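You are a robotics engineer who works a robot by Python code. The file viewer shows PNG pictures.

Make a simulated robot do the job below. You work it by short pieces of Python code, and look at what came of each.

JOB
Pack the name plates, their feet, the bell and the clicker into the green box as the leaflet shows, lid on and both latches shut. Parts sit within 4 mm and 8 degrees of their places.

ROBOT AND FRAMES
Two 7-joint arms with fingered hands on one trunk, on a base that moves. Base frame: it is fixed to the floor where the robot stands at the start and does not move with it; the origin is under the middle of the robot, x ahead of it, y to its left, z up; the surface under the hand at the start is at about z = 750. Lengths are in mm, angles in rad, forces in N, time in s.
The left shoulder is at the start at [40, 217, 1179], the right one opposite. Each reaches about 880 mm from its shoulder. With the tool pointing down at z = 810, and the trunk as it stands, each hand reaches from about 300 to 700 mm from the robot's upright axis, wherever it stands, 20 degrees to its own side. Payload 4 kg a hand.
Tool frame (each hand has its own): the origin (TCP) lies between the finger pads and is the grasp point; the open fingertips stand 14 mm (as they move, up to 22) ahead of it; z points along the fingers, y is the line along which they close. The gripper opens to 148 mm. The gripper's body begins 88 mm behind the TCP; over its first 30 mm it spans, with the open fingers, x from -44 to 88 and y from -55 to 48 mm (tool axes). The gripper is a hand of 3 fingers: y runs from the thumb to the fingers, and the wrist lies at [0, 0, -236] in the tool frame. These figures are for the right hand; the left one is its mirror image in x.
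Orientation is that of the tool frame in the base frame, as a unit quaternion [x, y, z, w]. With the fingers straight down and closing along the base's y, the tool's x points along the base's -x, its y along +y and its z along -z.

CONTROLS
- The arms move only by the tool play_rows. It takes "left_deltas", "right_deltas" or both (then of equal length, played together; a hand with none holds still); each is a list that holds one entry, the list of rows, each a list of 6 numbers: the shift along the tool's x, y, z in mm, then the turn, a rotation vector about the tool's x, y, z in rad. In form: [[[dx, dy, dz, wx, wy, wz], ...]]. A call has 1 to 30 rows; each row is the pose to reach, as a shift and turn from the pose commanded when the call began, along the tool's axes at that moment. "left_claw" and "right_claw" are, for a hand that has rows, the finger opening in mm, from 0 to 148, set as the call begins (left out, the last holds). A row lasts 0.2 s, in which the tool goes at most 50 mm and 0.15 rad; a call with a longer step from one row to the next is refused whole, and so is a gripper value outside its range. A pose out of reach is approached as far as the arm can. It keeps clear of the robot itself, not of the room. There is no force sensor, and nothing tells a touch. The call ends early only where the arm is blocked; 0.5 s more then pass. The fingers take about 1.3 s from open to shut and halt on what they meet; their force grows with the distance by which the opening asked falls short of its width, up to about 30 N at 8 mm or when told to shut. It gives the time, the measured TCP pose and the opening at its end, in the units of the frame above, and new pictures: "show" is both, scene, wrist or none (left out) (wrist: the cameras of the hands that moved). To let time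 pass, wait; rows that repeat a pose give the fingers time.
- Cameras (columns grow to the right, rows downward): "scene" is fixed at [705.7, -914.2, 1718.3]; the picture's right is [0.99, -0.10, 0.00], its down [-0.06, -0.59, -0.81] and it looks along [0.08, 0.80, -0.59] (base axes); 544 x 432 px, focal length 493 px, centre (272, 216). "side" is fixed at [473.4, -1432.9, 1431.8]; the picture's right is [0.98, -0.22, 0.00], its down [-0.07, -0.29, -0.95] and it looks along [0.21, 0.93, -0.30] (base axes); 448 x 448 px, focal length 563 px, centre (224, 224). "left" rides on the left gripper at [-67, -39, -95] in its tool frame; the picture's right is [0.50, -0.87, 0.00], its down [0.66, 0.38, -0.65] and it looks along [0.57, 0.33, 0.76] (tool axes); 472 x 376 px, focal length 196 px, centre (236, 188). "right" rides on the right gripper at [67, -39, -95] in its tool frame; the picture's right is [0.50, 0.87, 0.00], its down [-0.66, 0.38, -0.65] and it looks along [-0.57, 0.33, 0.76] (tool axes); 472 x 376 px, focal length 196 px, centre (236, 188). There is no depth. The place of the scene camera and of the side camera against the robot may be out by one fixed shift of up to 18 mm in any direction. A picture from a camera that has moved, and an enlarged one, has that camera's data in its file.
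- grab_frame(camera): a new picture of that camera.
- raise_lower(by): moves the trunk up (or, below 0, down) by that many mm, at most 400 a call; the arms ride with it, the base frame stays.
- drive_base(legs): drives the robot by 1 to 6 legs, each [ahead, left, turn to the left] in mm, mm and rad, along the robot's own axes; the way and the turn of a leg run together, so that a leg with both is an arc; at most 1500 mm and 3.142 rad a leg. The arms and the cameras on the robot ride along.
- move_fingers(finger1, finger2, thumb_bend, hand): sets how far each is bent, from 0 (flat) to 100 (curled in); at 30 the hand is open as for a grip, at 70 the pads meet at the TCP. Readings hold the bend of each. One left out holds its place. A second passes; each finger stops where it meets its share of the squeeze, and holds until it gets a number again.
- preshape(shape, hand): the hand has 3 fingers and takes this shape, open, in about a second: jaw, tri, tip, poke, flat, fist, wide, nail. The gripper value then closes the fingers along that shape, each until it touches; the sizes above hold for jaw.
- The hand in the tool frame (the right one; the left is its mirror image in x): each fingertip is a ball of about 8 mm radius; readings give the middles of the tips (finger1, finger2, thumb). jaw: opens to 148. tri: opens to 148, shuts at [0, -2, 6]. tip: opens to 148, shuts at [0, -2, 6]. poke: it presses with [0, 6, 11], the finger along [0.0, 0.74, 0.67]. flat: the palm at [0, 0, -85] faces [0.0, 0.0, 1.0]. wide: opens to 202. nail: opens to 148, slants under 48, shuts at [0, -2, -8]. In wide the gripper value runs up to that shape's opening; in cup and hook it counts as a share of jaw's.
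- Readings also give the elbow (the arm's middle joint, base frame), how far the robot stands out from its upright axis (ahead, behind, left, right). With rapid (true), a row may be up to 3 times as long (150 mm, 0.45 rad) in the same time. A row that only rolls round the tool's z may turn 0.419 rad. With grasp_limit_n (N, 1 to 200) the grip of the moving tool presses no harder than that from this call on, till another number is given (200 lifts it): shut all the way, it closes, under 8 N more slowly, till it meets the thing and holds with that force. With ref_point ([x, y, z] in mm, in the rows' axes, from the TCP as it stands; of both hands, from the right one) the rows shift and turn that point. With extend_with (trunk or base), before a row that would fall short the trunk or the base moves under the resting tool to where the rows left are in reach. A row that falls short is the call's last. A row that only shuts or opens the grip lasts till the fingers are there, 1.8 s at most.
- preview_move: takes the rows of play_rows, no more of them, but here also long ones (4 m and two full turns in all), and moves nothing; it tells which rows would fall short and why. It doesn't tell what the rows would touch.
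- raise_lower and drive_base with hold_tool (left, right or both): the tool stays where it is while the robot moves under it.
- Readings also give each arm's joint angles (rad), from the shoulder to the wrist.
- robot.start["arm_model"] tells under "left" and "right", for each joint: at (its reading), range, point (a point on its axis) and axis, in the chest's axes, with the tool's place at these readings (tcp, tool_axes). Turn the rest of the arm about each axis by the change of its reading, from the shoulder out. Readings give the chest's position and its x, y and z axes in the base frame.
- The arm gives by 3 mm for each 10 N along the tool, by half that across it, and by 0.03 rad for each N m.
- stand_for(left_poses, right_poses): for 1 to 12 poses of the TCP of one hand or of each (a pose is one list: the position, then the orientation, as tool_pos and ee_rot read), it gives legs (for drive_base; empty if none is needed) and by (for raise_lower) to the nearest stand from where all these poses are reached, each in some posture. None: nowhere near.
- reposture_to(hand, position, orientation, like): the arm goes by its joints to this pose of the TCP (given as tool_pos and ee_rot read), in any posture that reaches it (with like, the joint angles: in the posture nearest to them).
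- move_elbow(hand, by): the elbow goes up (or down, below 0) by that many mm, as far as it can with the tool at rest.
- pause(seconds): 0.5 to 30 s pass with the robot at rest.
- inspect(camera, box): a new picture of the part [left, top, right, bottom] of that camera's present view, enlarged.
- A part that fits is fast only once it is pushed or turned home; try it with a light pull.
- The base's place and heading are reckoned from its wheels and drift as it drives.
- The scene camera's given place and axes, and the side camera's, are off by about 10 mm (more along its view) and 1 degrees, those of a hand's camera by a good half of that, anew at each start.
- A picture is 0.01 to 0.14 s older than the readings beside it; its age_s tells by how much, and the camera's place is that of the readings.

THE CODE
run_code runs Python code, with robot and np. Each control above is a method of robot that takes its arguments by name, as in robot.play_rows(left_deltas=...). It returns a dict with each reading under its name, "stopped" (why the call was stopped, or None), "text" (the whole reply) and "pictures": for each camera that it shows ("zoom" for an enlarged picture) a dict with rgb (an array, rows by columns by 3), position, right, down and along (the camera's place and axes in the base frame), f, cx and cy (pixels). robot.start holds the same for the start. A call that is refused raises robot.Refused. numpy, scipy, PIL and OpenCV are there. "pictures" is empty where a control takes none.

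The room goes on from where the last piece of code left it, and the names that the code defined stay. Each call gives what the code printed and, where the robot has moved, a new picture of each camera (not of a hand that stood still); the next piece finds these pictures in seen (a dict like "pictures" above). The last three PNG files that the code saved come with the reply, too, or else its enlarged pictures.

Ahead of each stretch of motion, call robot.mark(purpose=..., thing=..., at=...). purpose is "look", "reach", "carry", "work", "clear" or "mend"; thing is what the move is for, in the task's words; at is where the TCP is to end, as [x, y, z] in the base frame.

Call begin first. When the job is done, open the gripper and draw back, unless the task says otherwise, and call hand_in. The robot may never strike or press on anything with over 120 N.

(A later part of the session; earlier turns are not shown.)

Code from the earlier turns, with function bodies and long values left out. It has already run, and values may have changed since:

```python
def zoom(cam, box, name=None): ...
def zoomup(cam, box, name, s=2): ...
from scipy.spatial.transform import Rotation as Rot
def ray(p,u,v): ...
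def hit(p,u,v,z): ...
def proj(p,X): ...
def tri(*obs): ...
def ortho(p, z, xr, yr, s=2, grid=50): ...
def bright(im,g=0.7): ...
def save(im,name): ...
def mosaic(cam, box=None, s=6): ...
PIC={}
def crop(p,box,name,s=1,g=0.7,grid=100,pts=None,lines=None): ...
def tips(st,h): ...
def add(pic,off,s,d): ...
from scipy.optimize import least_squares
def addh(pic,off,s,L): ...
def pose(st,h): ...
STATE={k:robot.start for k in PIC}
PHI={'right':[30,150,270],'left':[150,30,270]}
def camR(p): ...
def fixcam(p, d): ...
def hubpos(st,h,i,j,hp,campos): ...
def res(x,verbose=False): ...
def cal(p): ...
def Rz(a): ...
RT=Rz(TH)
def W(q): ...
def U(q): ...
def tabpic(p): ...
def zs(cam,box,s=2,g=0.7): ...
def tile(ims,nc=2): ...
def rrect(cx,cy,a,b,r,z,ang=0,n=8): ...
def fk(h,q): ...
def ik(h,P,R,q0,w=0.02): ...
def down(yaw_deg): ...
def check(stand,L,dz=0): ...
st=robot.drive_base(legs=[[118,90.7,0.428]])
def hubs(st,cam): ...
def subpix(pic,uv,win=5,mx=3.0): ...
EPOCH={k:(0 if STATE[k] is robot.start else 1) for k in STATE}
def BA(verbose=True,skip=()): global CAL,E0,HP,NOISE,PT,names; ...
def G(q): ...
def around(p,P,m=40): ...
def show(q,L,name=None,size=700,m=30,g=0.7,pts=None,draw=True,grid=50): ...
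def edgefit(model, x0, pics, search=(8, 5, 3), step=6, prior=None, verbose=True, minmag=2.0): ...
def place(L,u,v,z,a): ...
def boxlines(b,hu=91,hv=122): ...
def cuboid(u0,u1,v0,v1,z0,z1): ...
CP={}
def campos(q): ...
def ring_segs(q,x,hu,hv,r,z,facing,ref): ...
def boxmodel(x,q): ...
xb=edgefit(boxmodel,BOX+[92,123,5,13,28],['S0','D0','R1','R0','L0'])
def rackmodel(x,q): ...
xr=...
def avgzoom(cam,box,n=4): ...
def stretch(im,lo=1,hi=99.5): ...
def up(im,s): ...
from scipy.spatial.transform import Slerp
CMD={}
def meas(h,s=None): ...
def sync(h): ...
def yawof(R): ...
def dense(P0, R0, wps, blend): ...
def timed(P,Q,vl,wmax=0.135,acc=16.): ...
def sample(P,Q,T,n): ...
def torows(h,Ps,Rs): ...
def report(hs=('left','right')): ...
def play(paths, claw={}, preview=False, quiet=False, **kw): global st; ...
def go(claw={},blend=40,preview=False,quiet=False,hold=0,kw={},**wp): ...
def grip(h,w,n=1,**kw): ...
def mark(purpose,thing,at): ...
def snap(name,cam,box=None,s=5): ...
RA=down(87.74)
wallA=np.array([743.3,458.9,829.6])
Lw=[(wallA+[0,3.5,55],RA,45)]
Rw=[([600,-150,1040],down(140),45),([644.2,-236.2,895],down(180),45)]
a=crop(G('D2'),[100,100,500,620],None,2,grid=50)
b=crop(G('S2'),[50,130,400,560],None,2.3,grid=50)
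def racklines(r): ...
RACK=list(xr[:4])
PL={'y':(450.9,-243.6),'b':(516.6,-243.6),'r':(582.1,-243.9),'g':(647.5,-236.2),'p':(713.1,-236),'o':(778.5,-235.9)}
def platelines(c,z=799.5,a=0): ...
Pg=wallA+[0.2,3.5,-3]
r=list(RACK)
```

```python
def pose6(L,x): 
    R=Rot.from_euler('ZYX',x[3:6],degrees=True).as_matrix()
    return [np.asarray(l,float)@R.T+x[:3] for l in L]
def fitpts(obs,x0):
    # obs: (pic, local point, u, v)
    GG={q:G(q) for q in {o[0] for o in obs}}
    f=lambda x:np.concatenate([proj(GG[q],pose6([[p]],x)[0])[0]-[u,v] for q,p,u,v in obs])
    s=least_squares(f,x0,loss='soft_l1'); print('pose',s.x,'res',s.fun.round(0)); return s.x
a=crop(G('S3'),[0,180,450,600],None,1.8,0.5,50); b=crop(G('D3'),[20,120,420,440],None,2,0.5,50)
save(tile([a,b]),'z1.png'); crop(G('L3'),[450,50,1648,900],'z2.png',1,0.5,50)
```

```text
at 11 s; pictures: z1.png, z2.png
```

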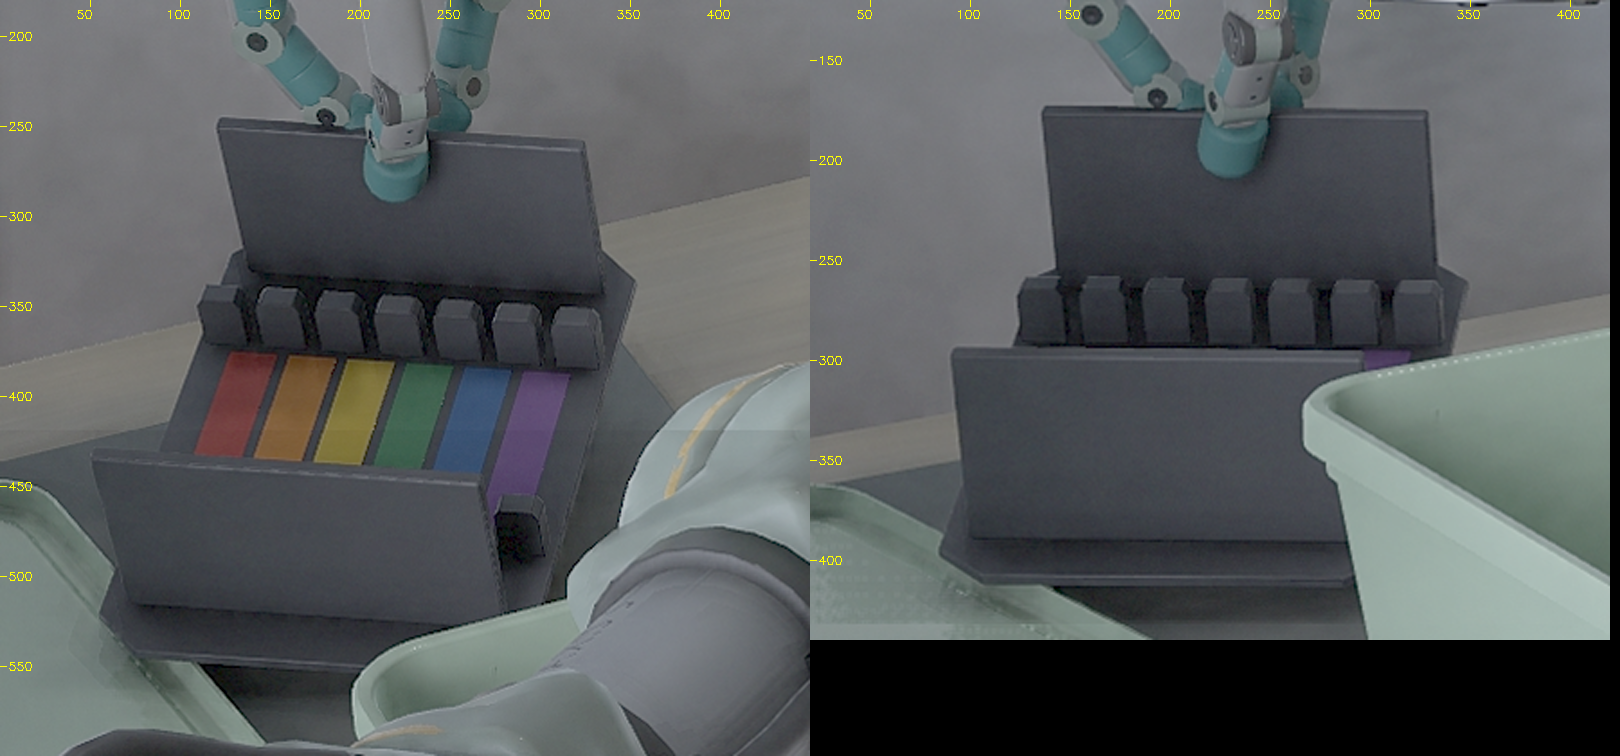

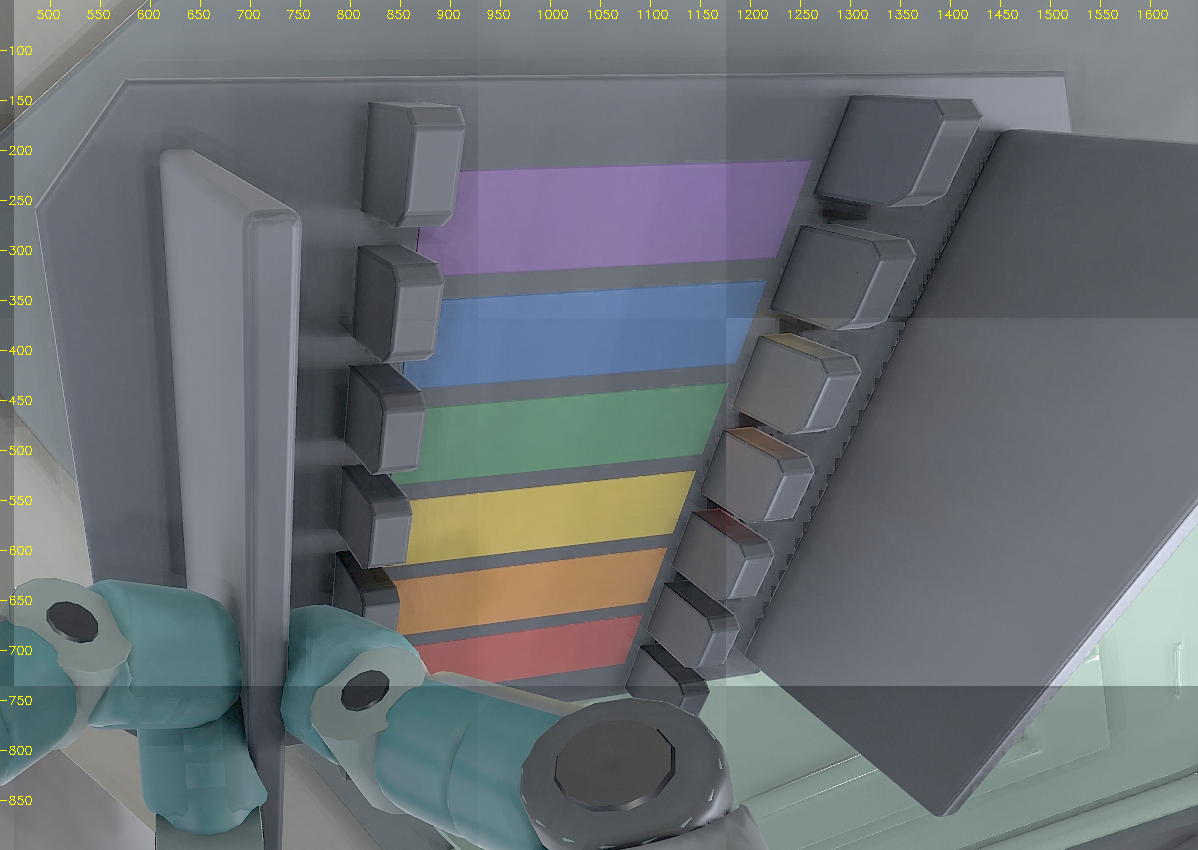

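```python
def O(q,off,s,L): return [(q,np.array(p,float),off[0]+(a+.5)/s,off[1]+(b+.5)/s) for p,a,b in L]
pp=19.9
obs=O('S3',(0,180),1.8,[((-62,82,66),219,118),((62,82,66),584,140),((-62,-77,66),93,449),((62,-77,66),482,474),((-2.5*pp-8,37,3),232,352),((2.5*pp+8,37,3),570,375)])
obs+=O('D3',(20,120),2,[((-62,82,66),1043-810,107),((62,82,66),1426-810,110),((-62,-77,66),952-810,348)])
obs+=O('L3',(450,50),1,[((2.5*pp+8,-37,3),811,160),((2.5*pp-8,-37,3),776,257),((1.5*pp+8,-37,3),766,280),((.5*pp+8,-37,3),728,383),((-.5*pp+8,-37,3),696,470),((-1.5*pp+8,-37,3),667,547),((-2.5*pp+8,-37,3),642,616),((-62,-79.5,66),942,816),((62,79.5,66),272,212)])
xk=fitpts(obs,[710,390,795,-32,0,5])
Lr=pose6(racklines([0,0,0,0]),xk)
print('base corners',Lr[12][:-1]-[0,0,5])
save(tile([show(q,Lr,size=750,g=0.5,m=60) for q in ['S3','D3','L3']]),'z1.png')
```

```text
pose [712.  402.2 796.  -32.4   1.   12.3] res [ 2.  1.  5.  1.  3.  2.  5.  1.  2.  1.  4.  0.  2. -0.  5. -1.  3.  1.  1. -1. -1.  1.  1.  0.  0.  0. -1.  2. -0.  2. -1.  0.  0.  0. -0.  1.]
base corners [[606.3 366.7 776.5]
 [698.9 511.6 813.9]
 [718.1 515.6 816.7]
 [812.7 455.7 814.6]
 [817.1 436.6 811.4]
 [724.5 291.7 774. ]
 [705.3 287.7 771.3]
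 [610.7 347.6 773.3]]
at 11 s; pictures: z1.png
```

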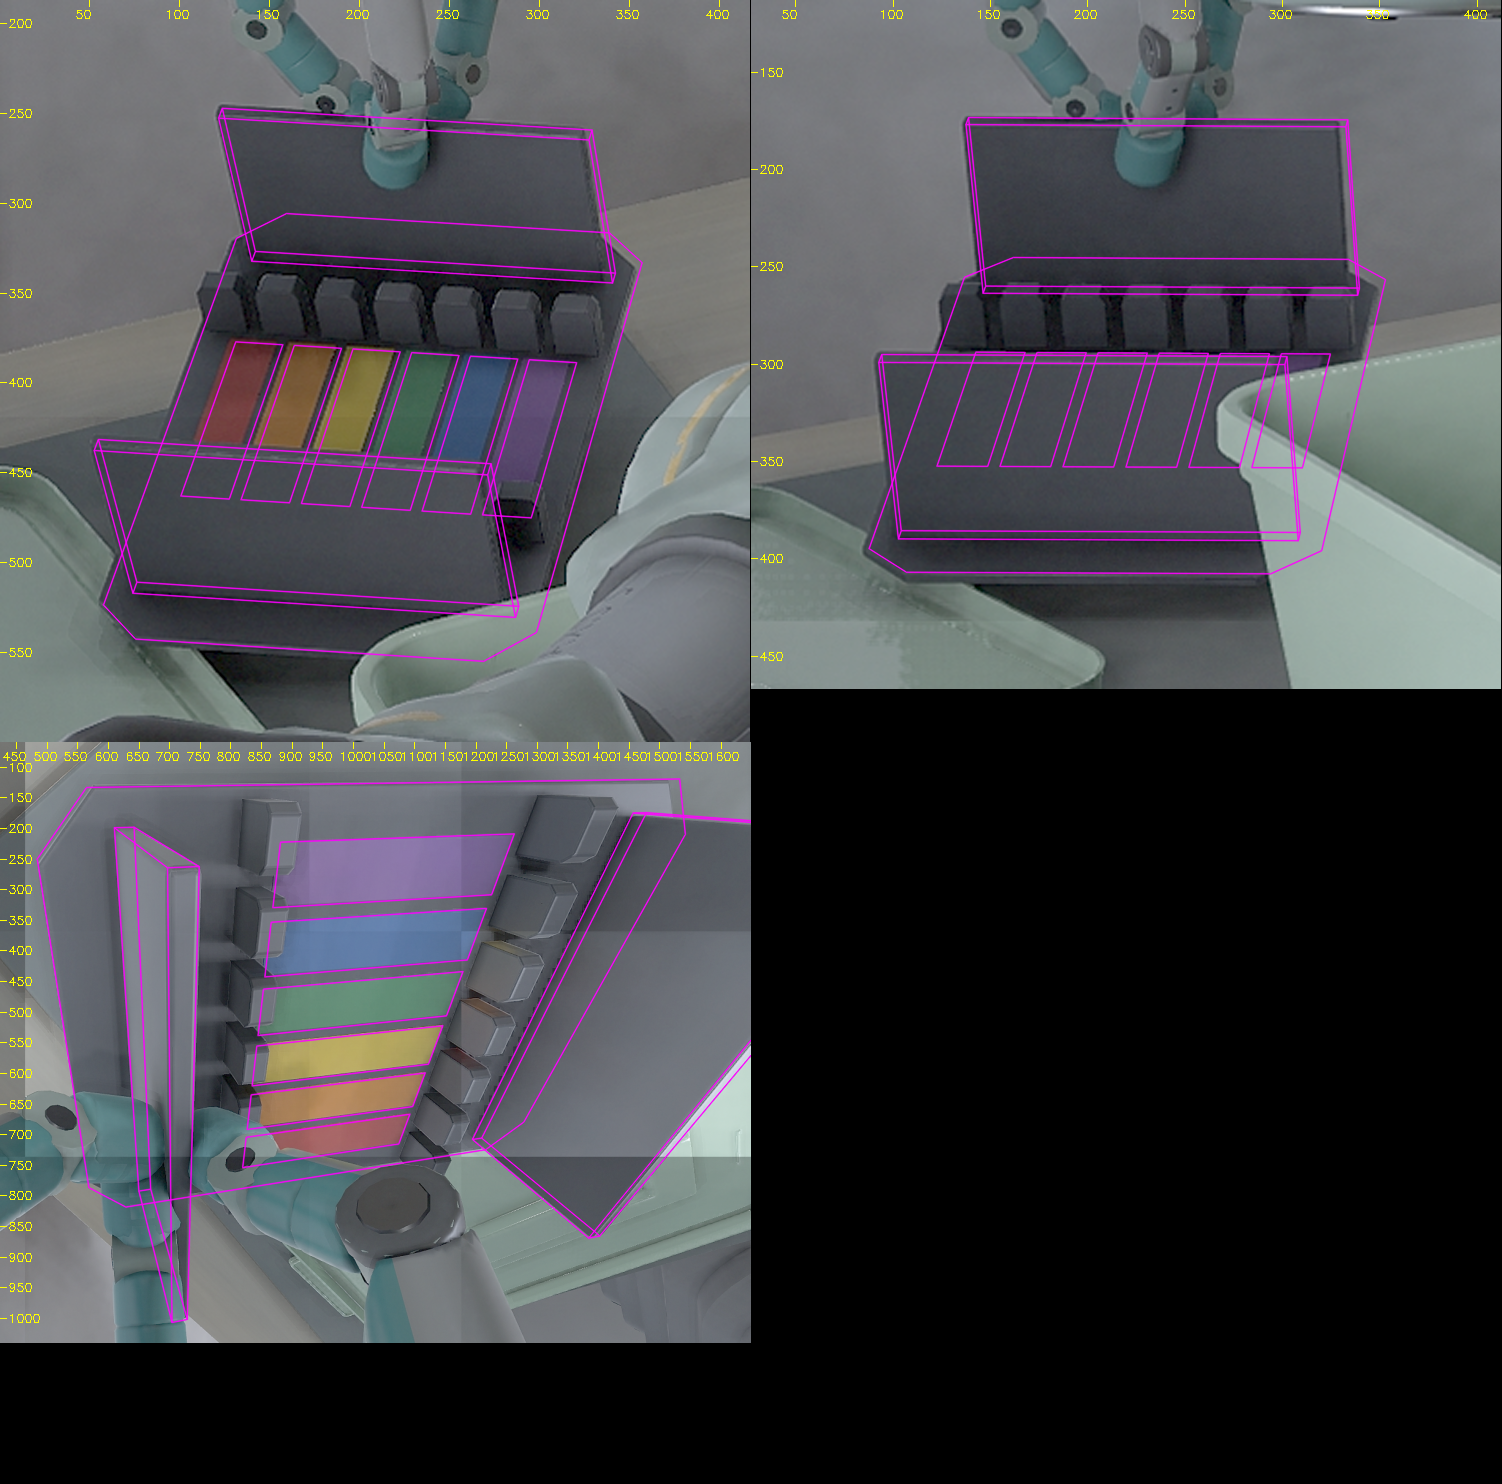

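```python
P=CMD['left'][0]+[0,0,50]
mark('carry','plate rack',P)
go(left=[(P,RA,16)])
snap('L4','left',[60,0,472,260],4); snap('S4','scene',[130,90,230,200],6); snap('D4','side',[80,160,170,260],6)
x=xk.copy(); x[2]+=50
Lr=pose6(racklines([0,0,0,0]),x)
save(tile([show(q,Lr,size=750,g=0.5,m=80) for q in ['S4','D4','L4']]),'z1.png')
```

```text
4 rows
left at [745.3 463.8 921.1] yaw 87.6 z-axis [ 0.001 -0.006 -1.   ] off [ 1.8  1.4 -0.5] [-0.4 -0.  -0.1] open 11.0 bend [70.0, 74.0, 68.0] 
   tips [[-14.3, 1.6, -0.3], [-6.1, 6.5, 1.7], [0.0, -9.9, 5.1]] q [1.573, 0.607, -1.662, 0.869, -2.075, 1.812, -1.979] elbow [ 458.6  489.3 1176.7]
t 12.5 stopped None chest z 1178.2
at 12 s; pictures: scene, left, side, z1.png
```

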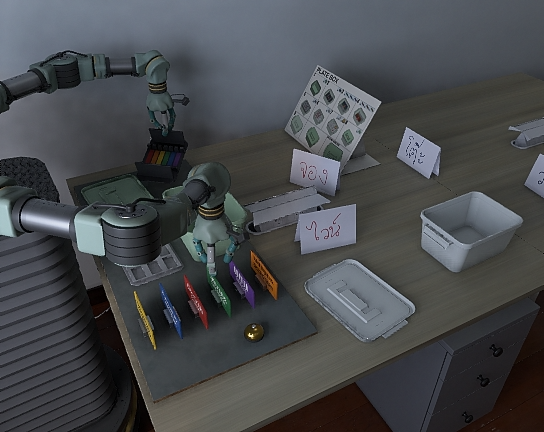

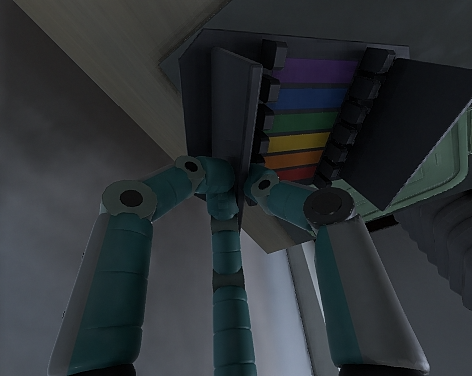

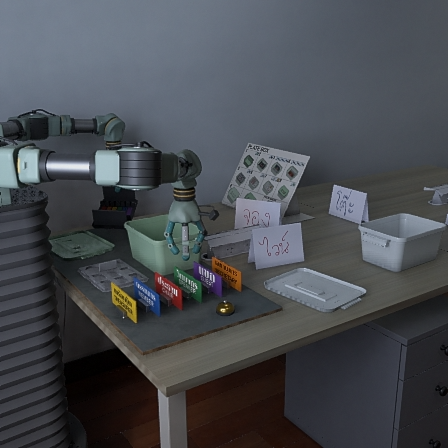

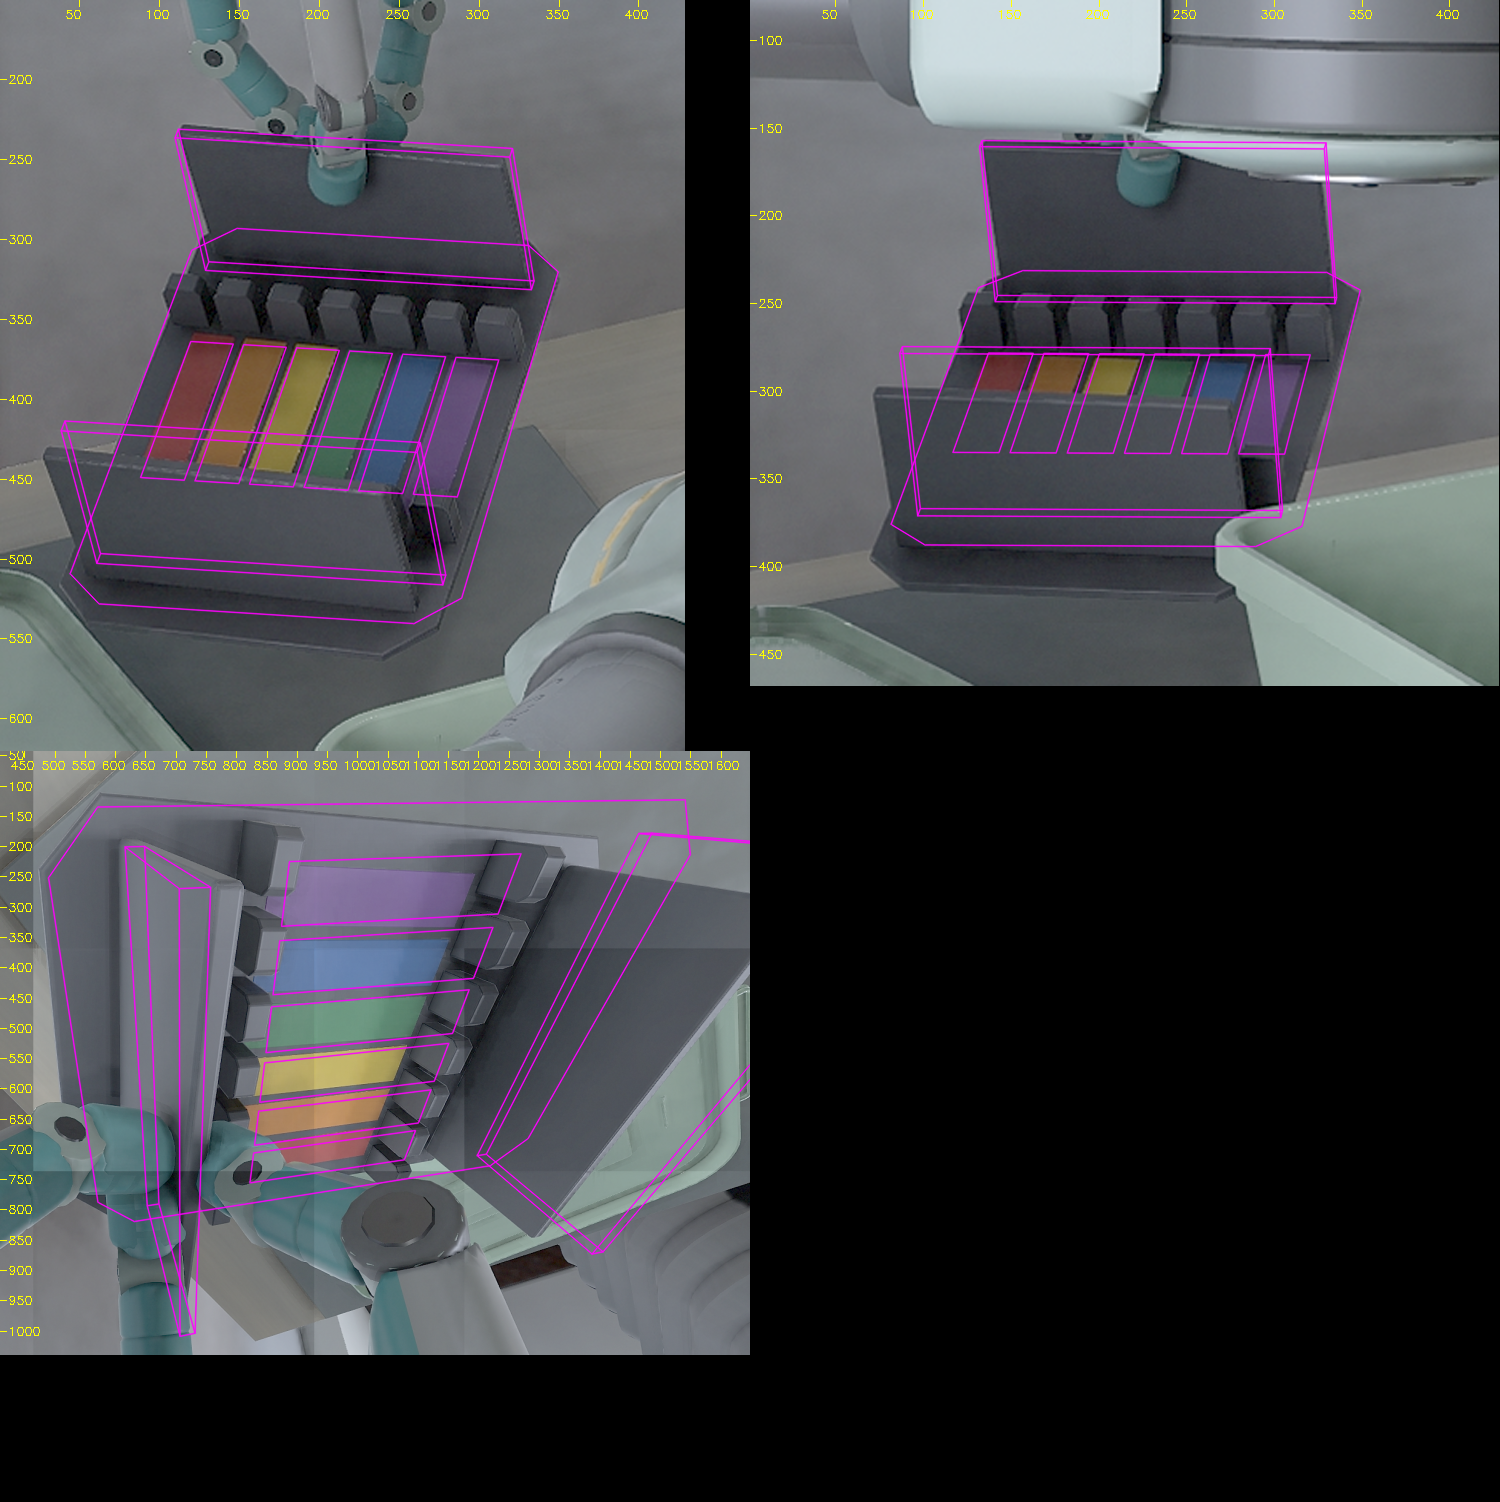

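```python
def rackvis(x,q):
    c=campos(q); R=Rot.from_euler('ZYX',x0_[3:6],degrees=True).as_matrix(); cl=R.T@(c-x0_[:3]); L=[]
    for k in range(6):
        cc=(k-2.5)*19.9
        lo,hi=(-37,25) if q[0]=='L' else ((-20,37) if q[0]=='S' else (22,37))
        if q[0]=='L' and k==0: hi=0
        L+=[np.array([[cc-8,lo,3],[cc-8,hi,3]]),np.array([[cc+8,lo,3],[cc+8,hi,3]])]
        e=-37 if q[0]=='L' else 37
        L.append(np.array([[cc-8,e,3],[cc+8,e,3]]))
    if q[0]=='L':
        L+=[np.array([[69,-70,3],[69,86,3],[56,100,3]]),np.array([[-62,-82,66],[10,-82,66]]),np.array([[-62,-79,66],[-62,-79,20]])]
    else:
        L+=[np.array([[-62,79.5,20],[-62,79.5,66]]),np.array([[-62,82,66],[-30,82,66]]),np.array([[62,79.5,20],[62,79.5,50]]),np.array([[-62,-77,66],[62,-77,66]]),np.array([[-62,-79.5,66],[-62,-79.5,20]])]
    return pose6(L,x)
def rotabout(x,pl,new):
    w=pose6([[pl]],x)[0][0]; y=np.array(x,float); y[3:6]=new; y[:3]+=w-pose6([[pl]],y)[0][0]; return y
x=xk.copy(); x[:3]+=meas('left')[0]-meas('left',STATE['L3'])[0]
x0_=rotabout(x,[0,79.5,57],[-35,1.5,19])
x4=edgefit(rackvis,x0_,['L4','S4','D4'],search=(20,12,6,4,3),step=8)
Lr=pose6(racklines([0,0,0,0]),x4)
print('base corners',Lr[12][:-1]-[0,0,5])
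save(tile([show(q,Lr,size=750,g=0.5,m=60) for q in ['S4','D4','L4']]),'z1.png')
```

```text
fit [713.53 411.16 838.08 -37.28   1.51  19.21] [('L4', 472, 496, 0.4), ('S4', 94, 176, 2.17), ('D4', 59, 79, 0.82)]
base corners [[606.4 387.1 808.8]
 [708.2 518.4 866.7]
 [727.5 520.3 870.9]
 [816.6 452.5 868. ]
 [819.6 433.6 863. ]
 [717.7 302.3 805.1]
 [698.5 300.3 800.9]
 [609.4 368.1 803.8]]
at 12 s; pictures: z1.png
```

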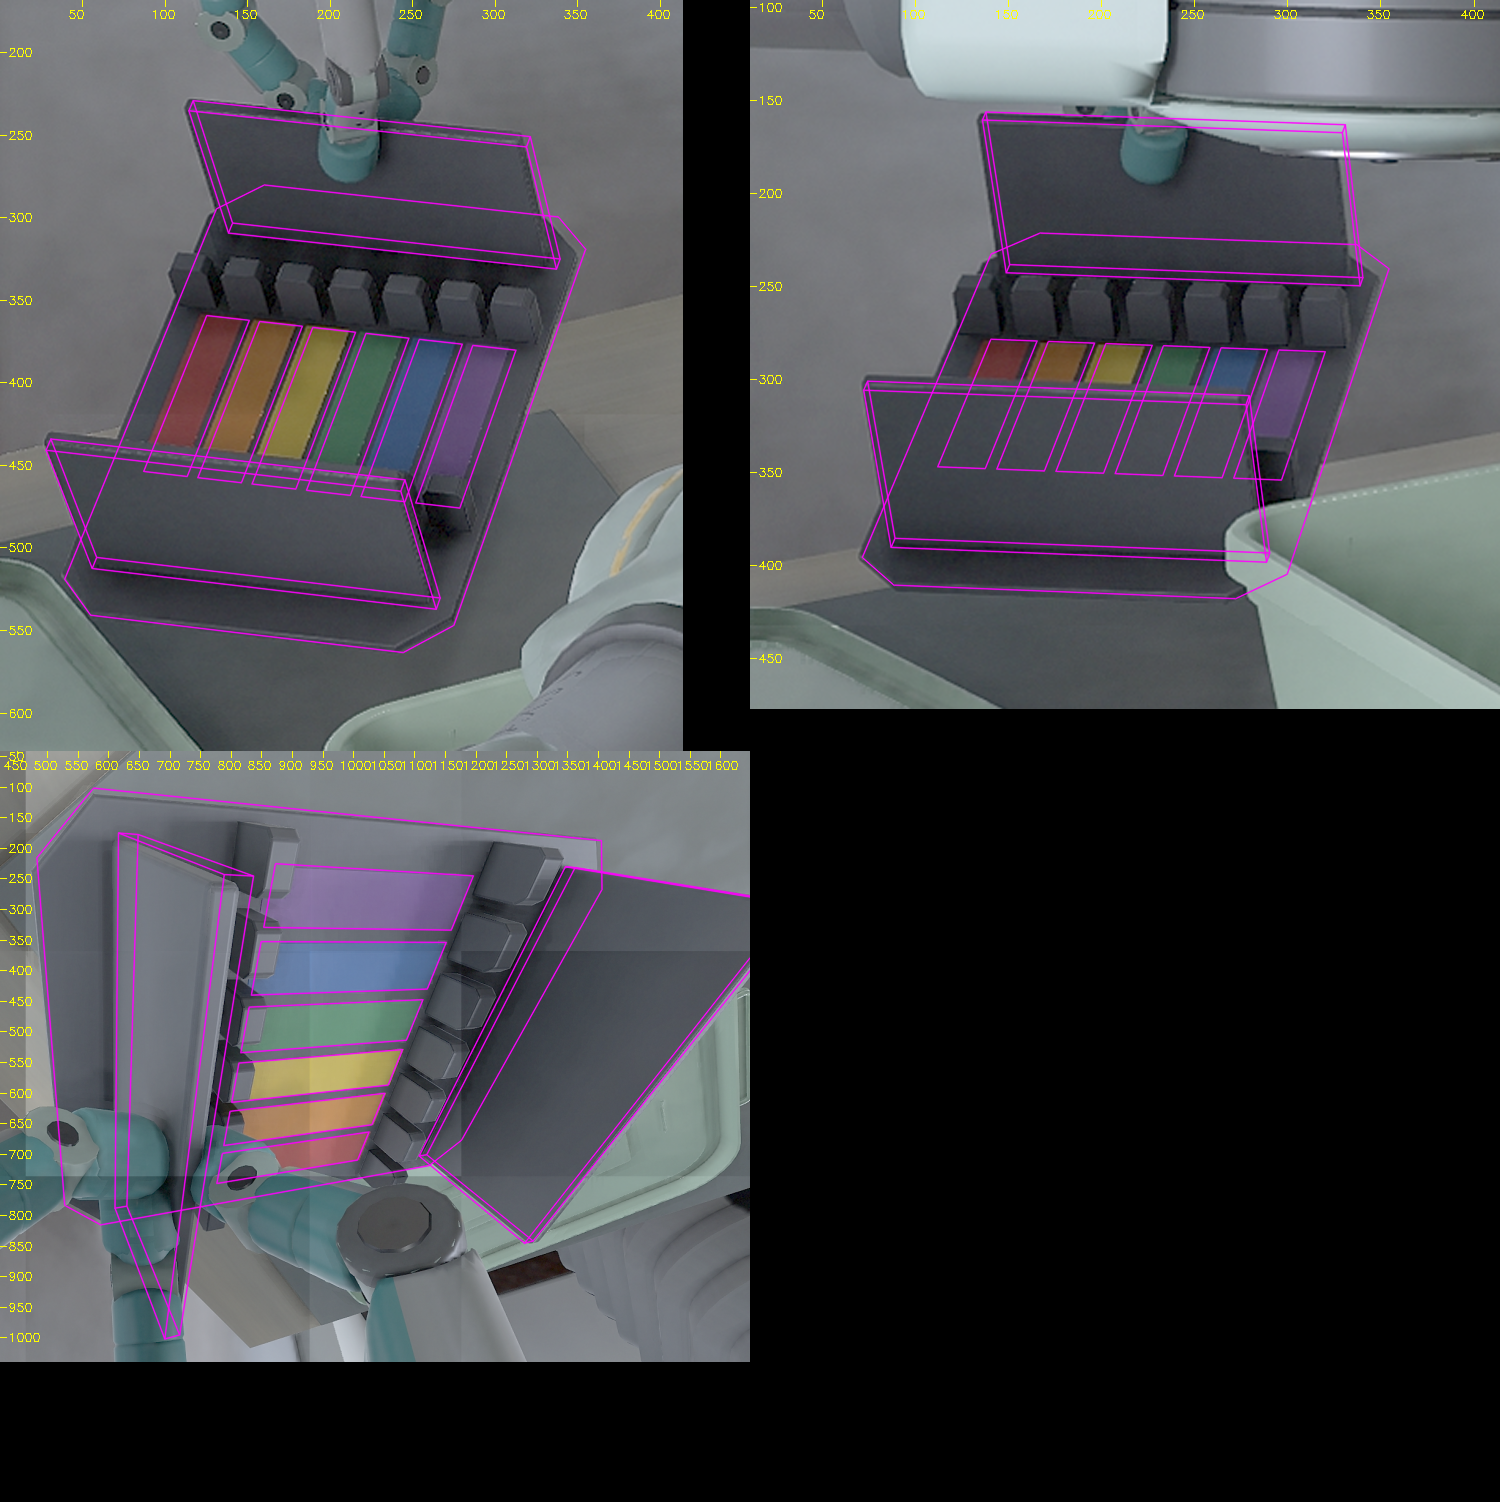

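```python
def T6(x): return np.array(x[:3],float),Rot.from_euler('ZYX',x[3:6],degrees=True).as_matrix()
def X6(P,R): return np.r_[P,Rot.from_matrix(R).as_euler('ZYX',degrees=True)]
def inhand(x,h,s=None):
    P,R=meas(h,s); p,r=T6(x); return R.T@(p-P),R.T@r
def handfor(rel,x):
    p,r=T6(x); R=r@rel[1].T; return p-R@rel[0],R
def objnow(rel,h):
    P,R=meas(h); return X6(P+R@rel[0],R@rel[1])
rel=inhand(x4,'left')
Pb,Rb=handfor(rel,[718.5,28,948,0,0.5,19.2]); print(Pb,yawof(Rb),Rb[:,2])
CMD['left']=(meas('left')[0]-[1,1.3,-0.8],meas('left')[1])
wp=[([735,440,Pb[2]+5],Slerp([0,1],Rot.from_matrix([CMD['left'][1],Rb]))(0.5).as_matrix(),28),(Pb,Rb,32)]
go(left=wp,blend=70,preview=True)
mark('carry','plate rack',Pb)
go(left=wp,blend=70)
snap('L5','left',[60,0,472,260],4); snap('S5','scene',[140,110,270,270],6); snap('D5','side',[100,140,230,280],6)
x0_=objnow(rel,'left')
Lr=pose6(racklines([0,0,0,0]),x0_)+place([rrect(0,0,92.6,122.9,26,0),rrect(0,0,86.4,116.7,20,0)],*xb[:4])
save(tile([show(q,Lr,size=750,g=0.5,m=30) for q in ['S5','D5','L5']]),'z1.png')
```

```text
[ 710.4   89.2 1030.9] 124.88329762766384 [ 0. -0. -1.]
every row is in reach
left fingertips at the last pose, as now bent (base frame): [[635.0, 357.0, 1029.0], [626.0, 353.0, 1028.0], [636.0, 339.0, 1024.0]]
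17 rows
left at [ 711.1   89.3 1028.7] yaw 124.6 z-axis [ 0.023 -0.003 -1.   ] off [ 0.7  0.1 -2.2] [ 0.1 -0.  -0.3] open 11.1 bend [70.0, 75.0, 68.0] 
   tips [[-14.3, 1.6, -0.3], [-5.3, 6.7, 1.3], [0.0, -9.9, 5.1]] q [1.674, 0.059, -1.463, 1.077, -2.271, 2.1, -0.717] elbow [ 516.1  302.1 1225.8]
t 16.5 stopped None chest z 1183.8
at 17 s; pictures: scene, left, side, z1.png
```

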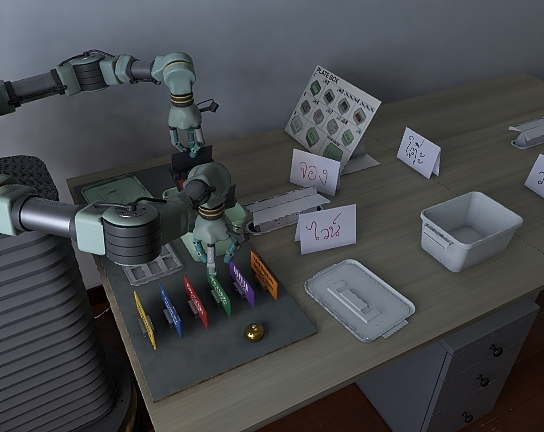

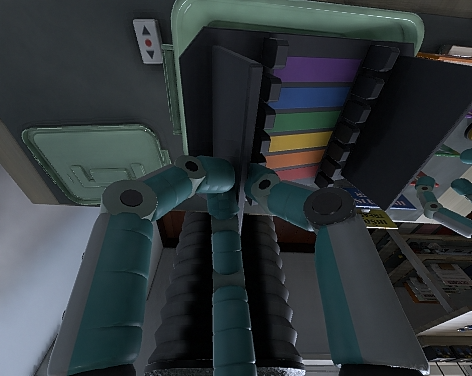

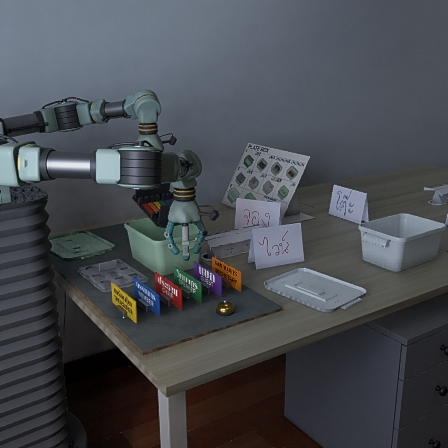

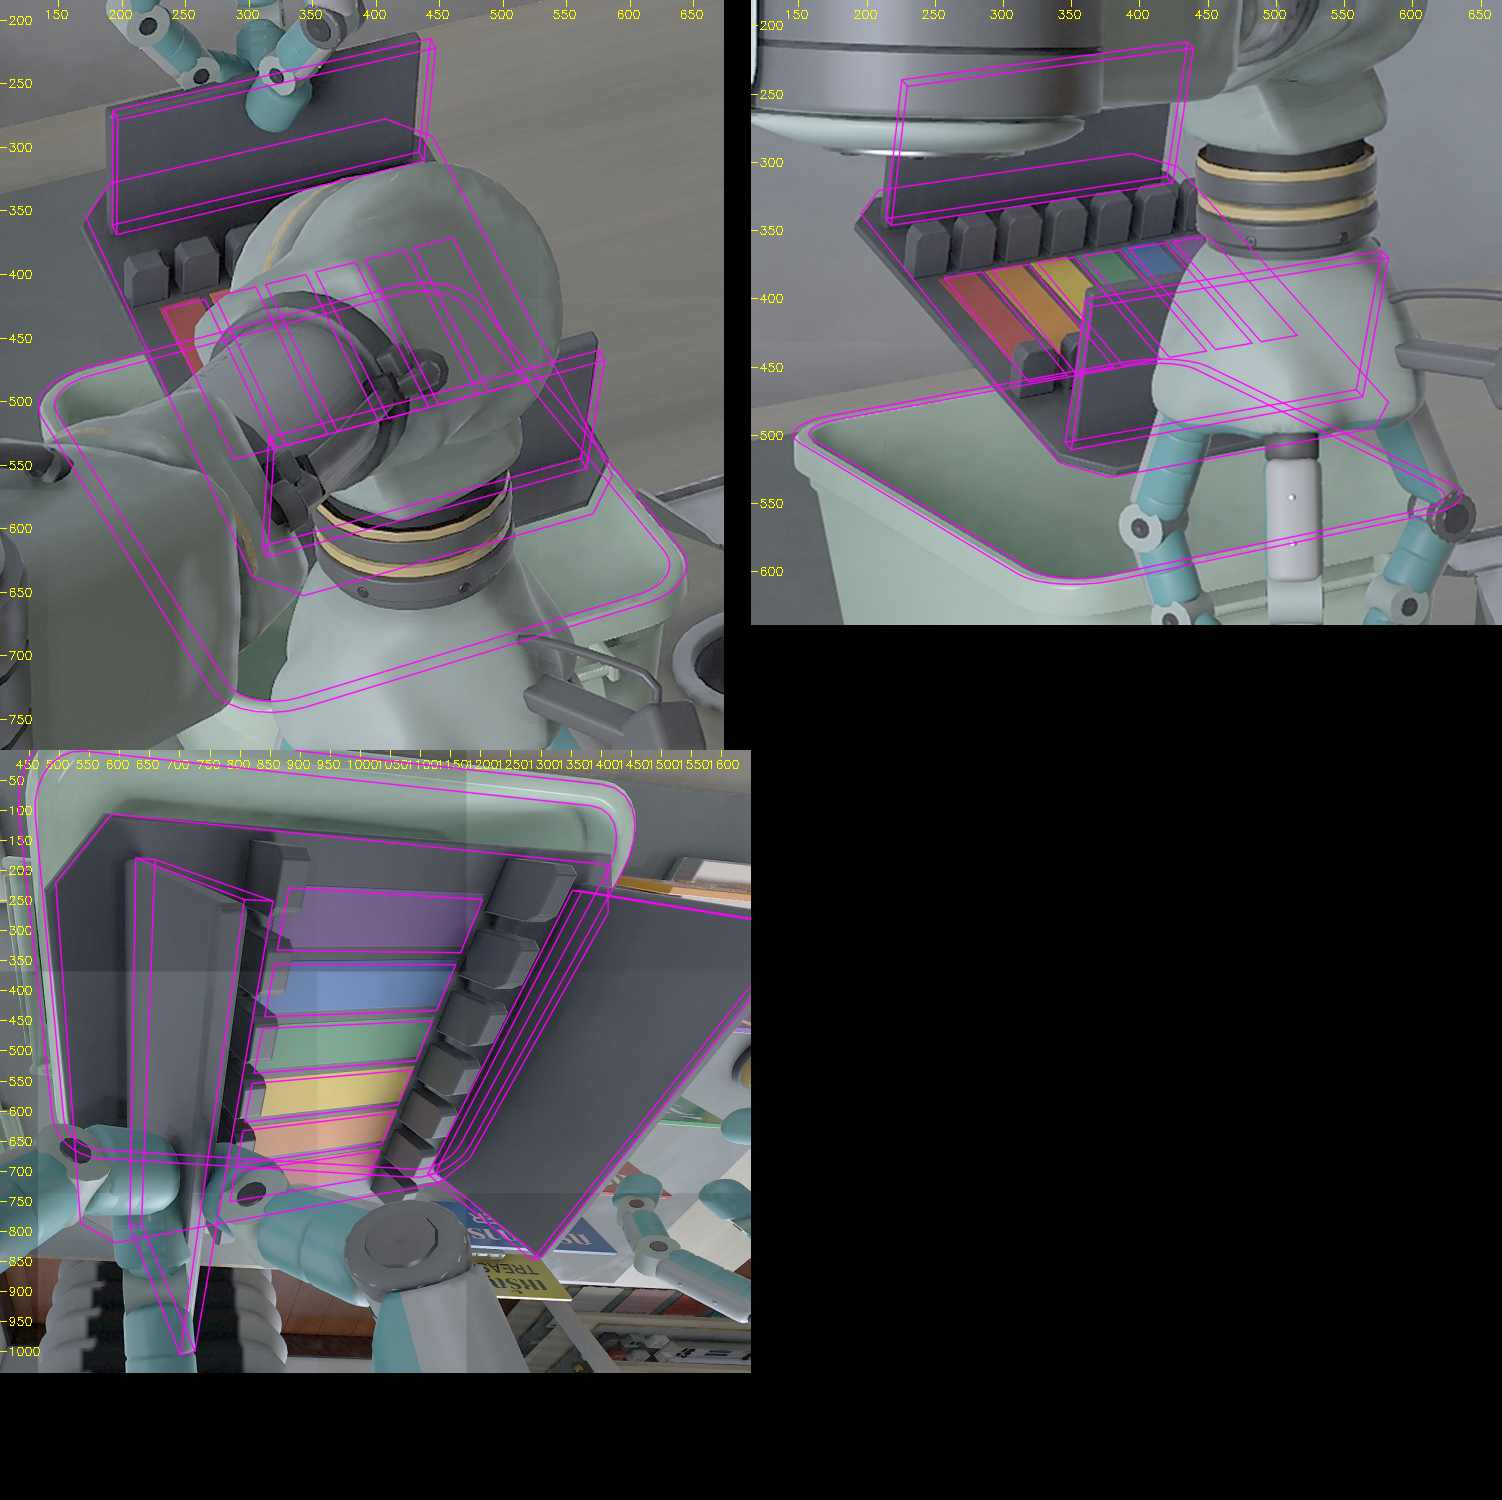

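```python
def rackvisL(x,q):
    L=[]
    for k in range(6):
        cc=(k-2.5)*19.9; lo,hi=-37,(25 if k else 0)
        L+=[np.array([[cc-8,lo,3],[cc-8,hi,3]]),np.array([[cc+8,lo,3],[cc+8,hi,3]]),np.array([[cc-8,-37,3],[cc+8,-37,3]])]
    L+=[np.array([[x[6],-70,3],[x[6],80,3]]),np.array([[-x[7],-82,65.5],[10,-82,65.5]]),np.array([[-x[7],-79,66],[-x[7],-79,20]]),np.array([[x[7],77,65],[15,77,65]]),np.array([[x[7],82,5],[x[7],78,64]])[::-1],np.array([[x[7],-78,10],[x[7],-78,50]])]
    return pose6(L,x)
x5=edgefit(rackvisL,np.r_[x0_,68,61],['L5'],search=(20,12,6,4,3),step=8,prior=[5,5,5,3,3,3,2,2])
print(x0_)
Lr=pose6(racklines([0,0,0,0]),x5)
show('L5',Lr,'z1.png',size=1100,g=0.5)
snap('L5c','left',[110,0,200,170],8)
crop(G('L5c'),[0,0,720,1360],'z2.png',0.9,0.6,50,lines=place([rrect(0,0,92.6,122.9,26,0),rrect(0,0,86.4,116.7,20,0)],*xb[:4]))
```

```text
fit [720.1   27.88 944.86   0.47  -0.01  18.39  67.1   62.19] [('L5', 482, 587, 0.43)]
[719.   28.2 945.7  -0.3   0.5  19.3]
at 17 s; pictures: z1.png, z2.png
```

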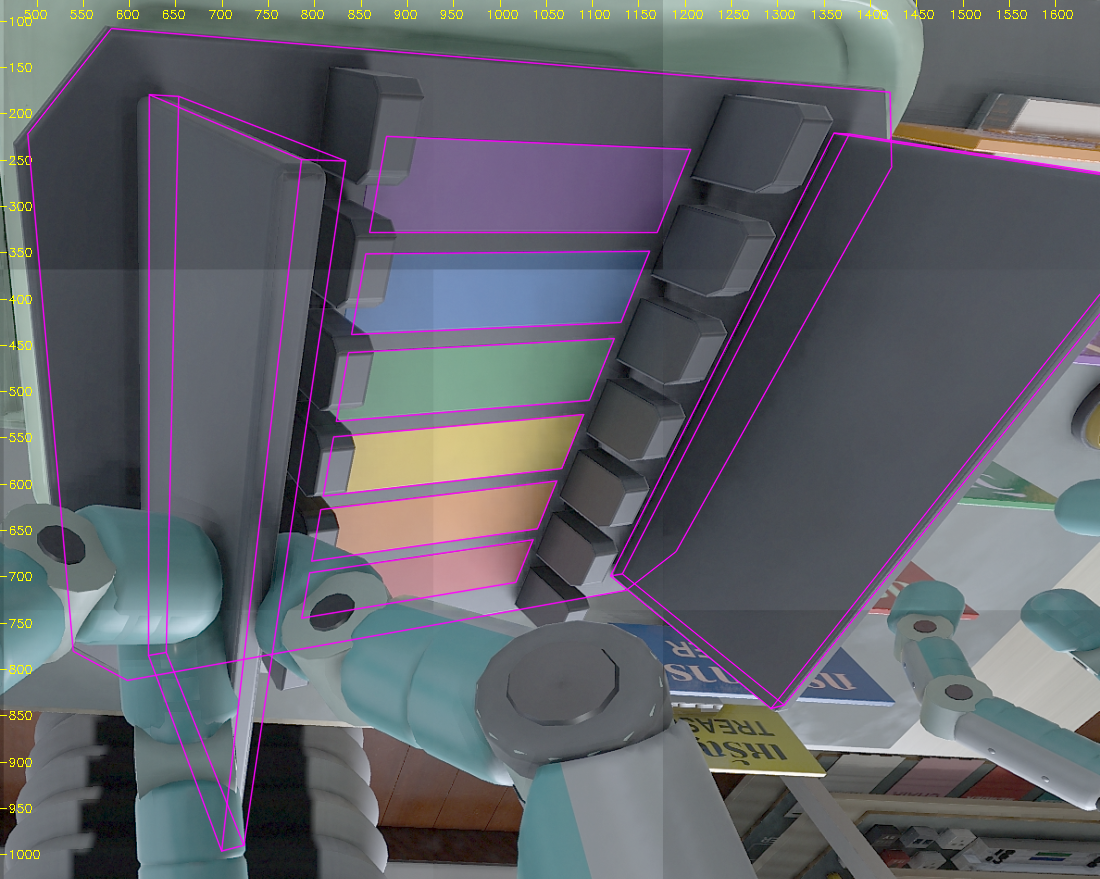

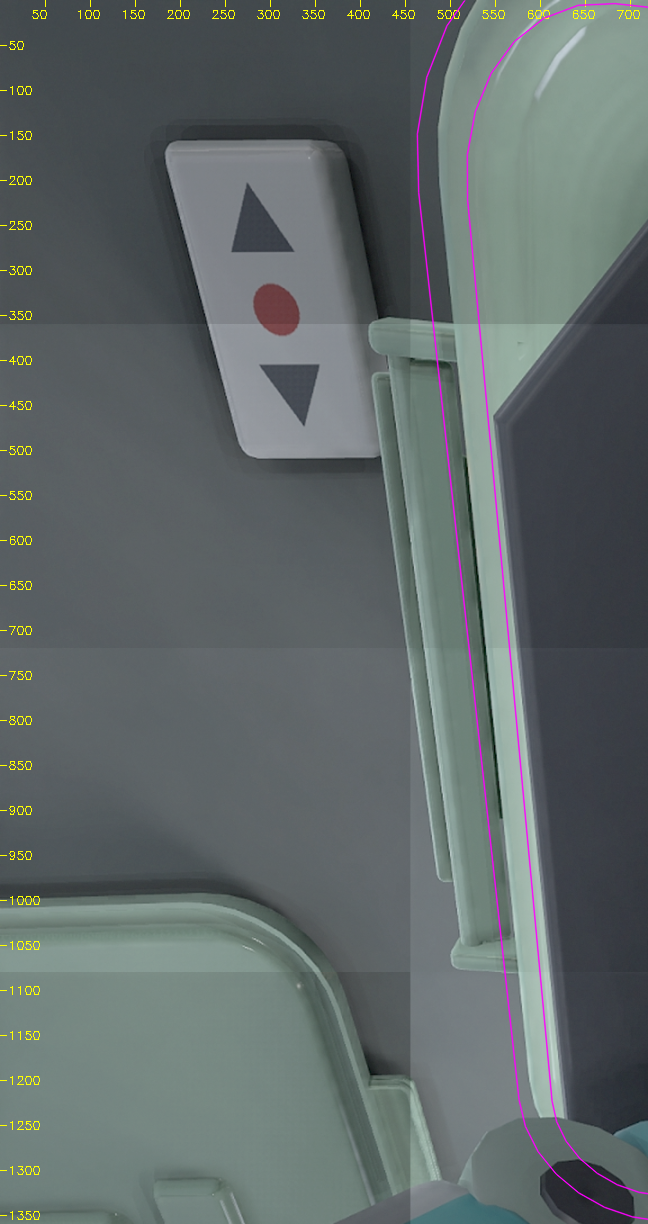

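```python
def hub_rz(q,h,i,u,v,w):
    p=G(q); o,d=ray(p,u,v); P,R=meas(h,STATE[q]); o=R.T@(o-P); d=R.T@d
    ph=np.radians(PHI[h][i]); er=np.array([np.cos(ph),np.sin(ph),0]); et=np.array([-np.sin(ph),np.cos(ph),0])
    sd=np.sign(o@et); t=(sd*w-o@et)/(d@et); X=o+t*d; return np.array([X@er,X[2]])
print('bend58 thumb',hub_rz('D2','right',2,100+577/2,100+560/2,9),hub_rz('D2','right',2,100+513/2,100+690/2,7.7),'f2',hub_rz('D2','right',1,100+118/2,100+575/2,8.7),hub_rz('D2','right',1,100+163/2,100+713/2,7.7))
s=1100/1198
print('bend70 f1',hub_rz('L5','left',0,450+61/s,80+545/s,7.7),'thumb',hub_rz('L5','left',2,450+332/s,80+610/s,7.7),hub_rz('L5','left',2,450+565/s,80+677/s,9))
print(around(G('L5'),Lr,30))
tp=np.array(st['left_fingertips']); mid=(tp[0]+tp[2])/2
P,R=meas('left'); pr,rr=T6(x5); gl=rr.T@(P+R@mid-pr); print('grip in rack',gl,[rr.T@(P+R@t-pr) for t in tp])
```

```text
bend58 thumb [ 55.1 -45.1] [ 38.2 -16.2] f2 [ 56.6 -43.4] [ 46.2 -11.1]
bend70 f1 [31.2 -4.3] thumb [ 22.3 -13.7] [ 45.8 -39.2]
[np.float64(460.0544234226394), np.float64(77.79461650599433), 1648, np.float64(1026.1141335426285)]
grip in rack [-0.2 84.6 57.9] [array([ 2.5, 93.8, 57.7]), array([-7.8, 92.5, 56.2]), array([-2.8, 75.4, 58.1])]
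at 17 s; pictures: none, as the robot has not moved
```

```python
def tipsT(h,s=None):
    s=s or st; P,R=meas(h,s); return P+np.array(s[h+'_fingertips'])@R.T
def balls(p,T,r=8):
    L=[]
    for t in T:
        d=t-p['position']; d/=np.linalg.norm(d); a=np.cross(d,[0.3,0.2,1]); a/=np.linalg.norm(a); b=np.cross(d,a); th=np.linspace(0,2*np.pi,25)[:,None]
        L.append((t+r*(np.cos(th)*a+np.sin(th)*b),(255,255,0)))
    return L
ims=[]
for q,h in [('L5','left'),('L2','left'),('S5','left'),('S4','left'),('R2','right'),('D2','right')]:
    p=G(q); L=balls(p,tipsT(h,STATE[q])); ims.append(show(p,L,size=520,m=70 if q[0] in 'LR' else 30))
save(tile(ims,3),'z1.png')
for q in ['L0','L2','L3','L5','R0','R2']:
    h=PIC[q]['cam']; P,R=pose(STATE[q],h); print(q,R.T@(PIC[q]['position']-P),np.array2string(R.T@PIC[q]['along'],precision=4),np.array2string(R.T@PIC[q]['right'],precision=4))
```

```text
L0 [-67.1 -36.6 -93.6] [0.5665 0.3279 0.7559] [ 0.5001 -0.8659  0.0008]
L2 [-66.6 -38.3 -94.5] [0.5672 0.326  0.7563] [ 0.499  -0.8665 -0.0008]
L3 [-68.4 -41.3 -96. ] [0.567  0.3271 0.756 ] [ 0.5008 -0.8656 -0.0011]
L5 [-67.8 -38.8 -94. ] [0.5676 0.3267 0.7557] [ 0.4992 -0.8665 -0.0003]
R0 [ 67.1 -39.4 -93.8] [-0.5654  0.3262  0.7575] [ 0.4991  0.8665 -0.0007]
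R2 [ 67.4 -39.  -93.8] [-0.567   0.3231  0.7577] [0.4984 0.8668 0.0033]
at 17 s; pictures: z1.png
```

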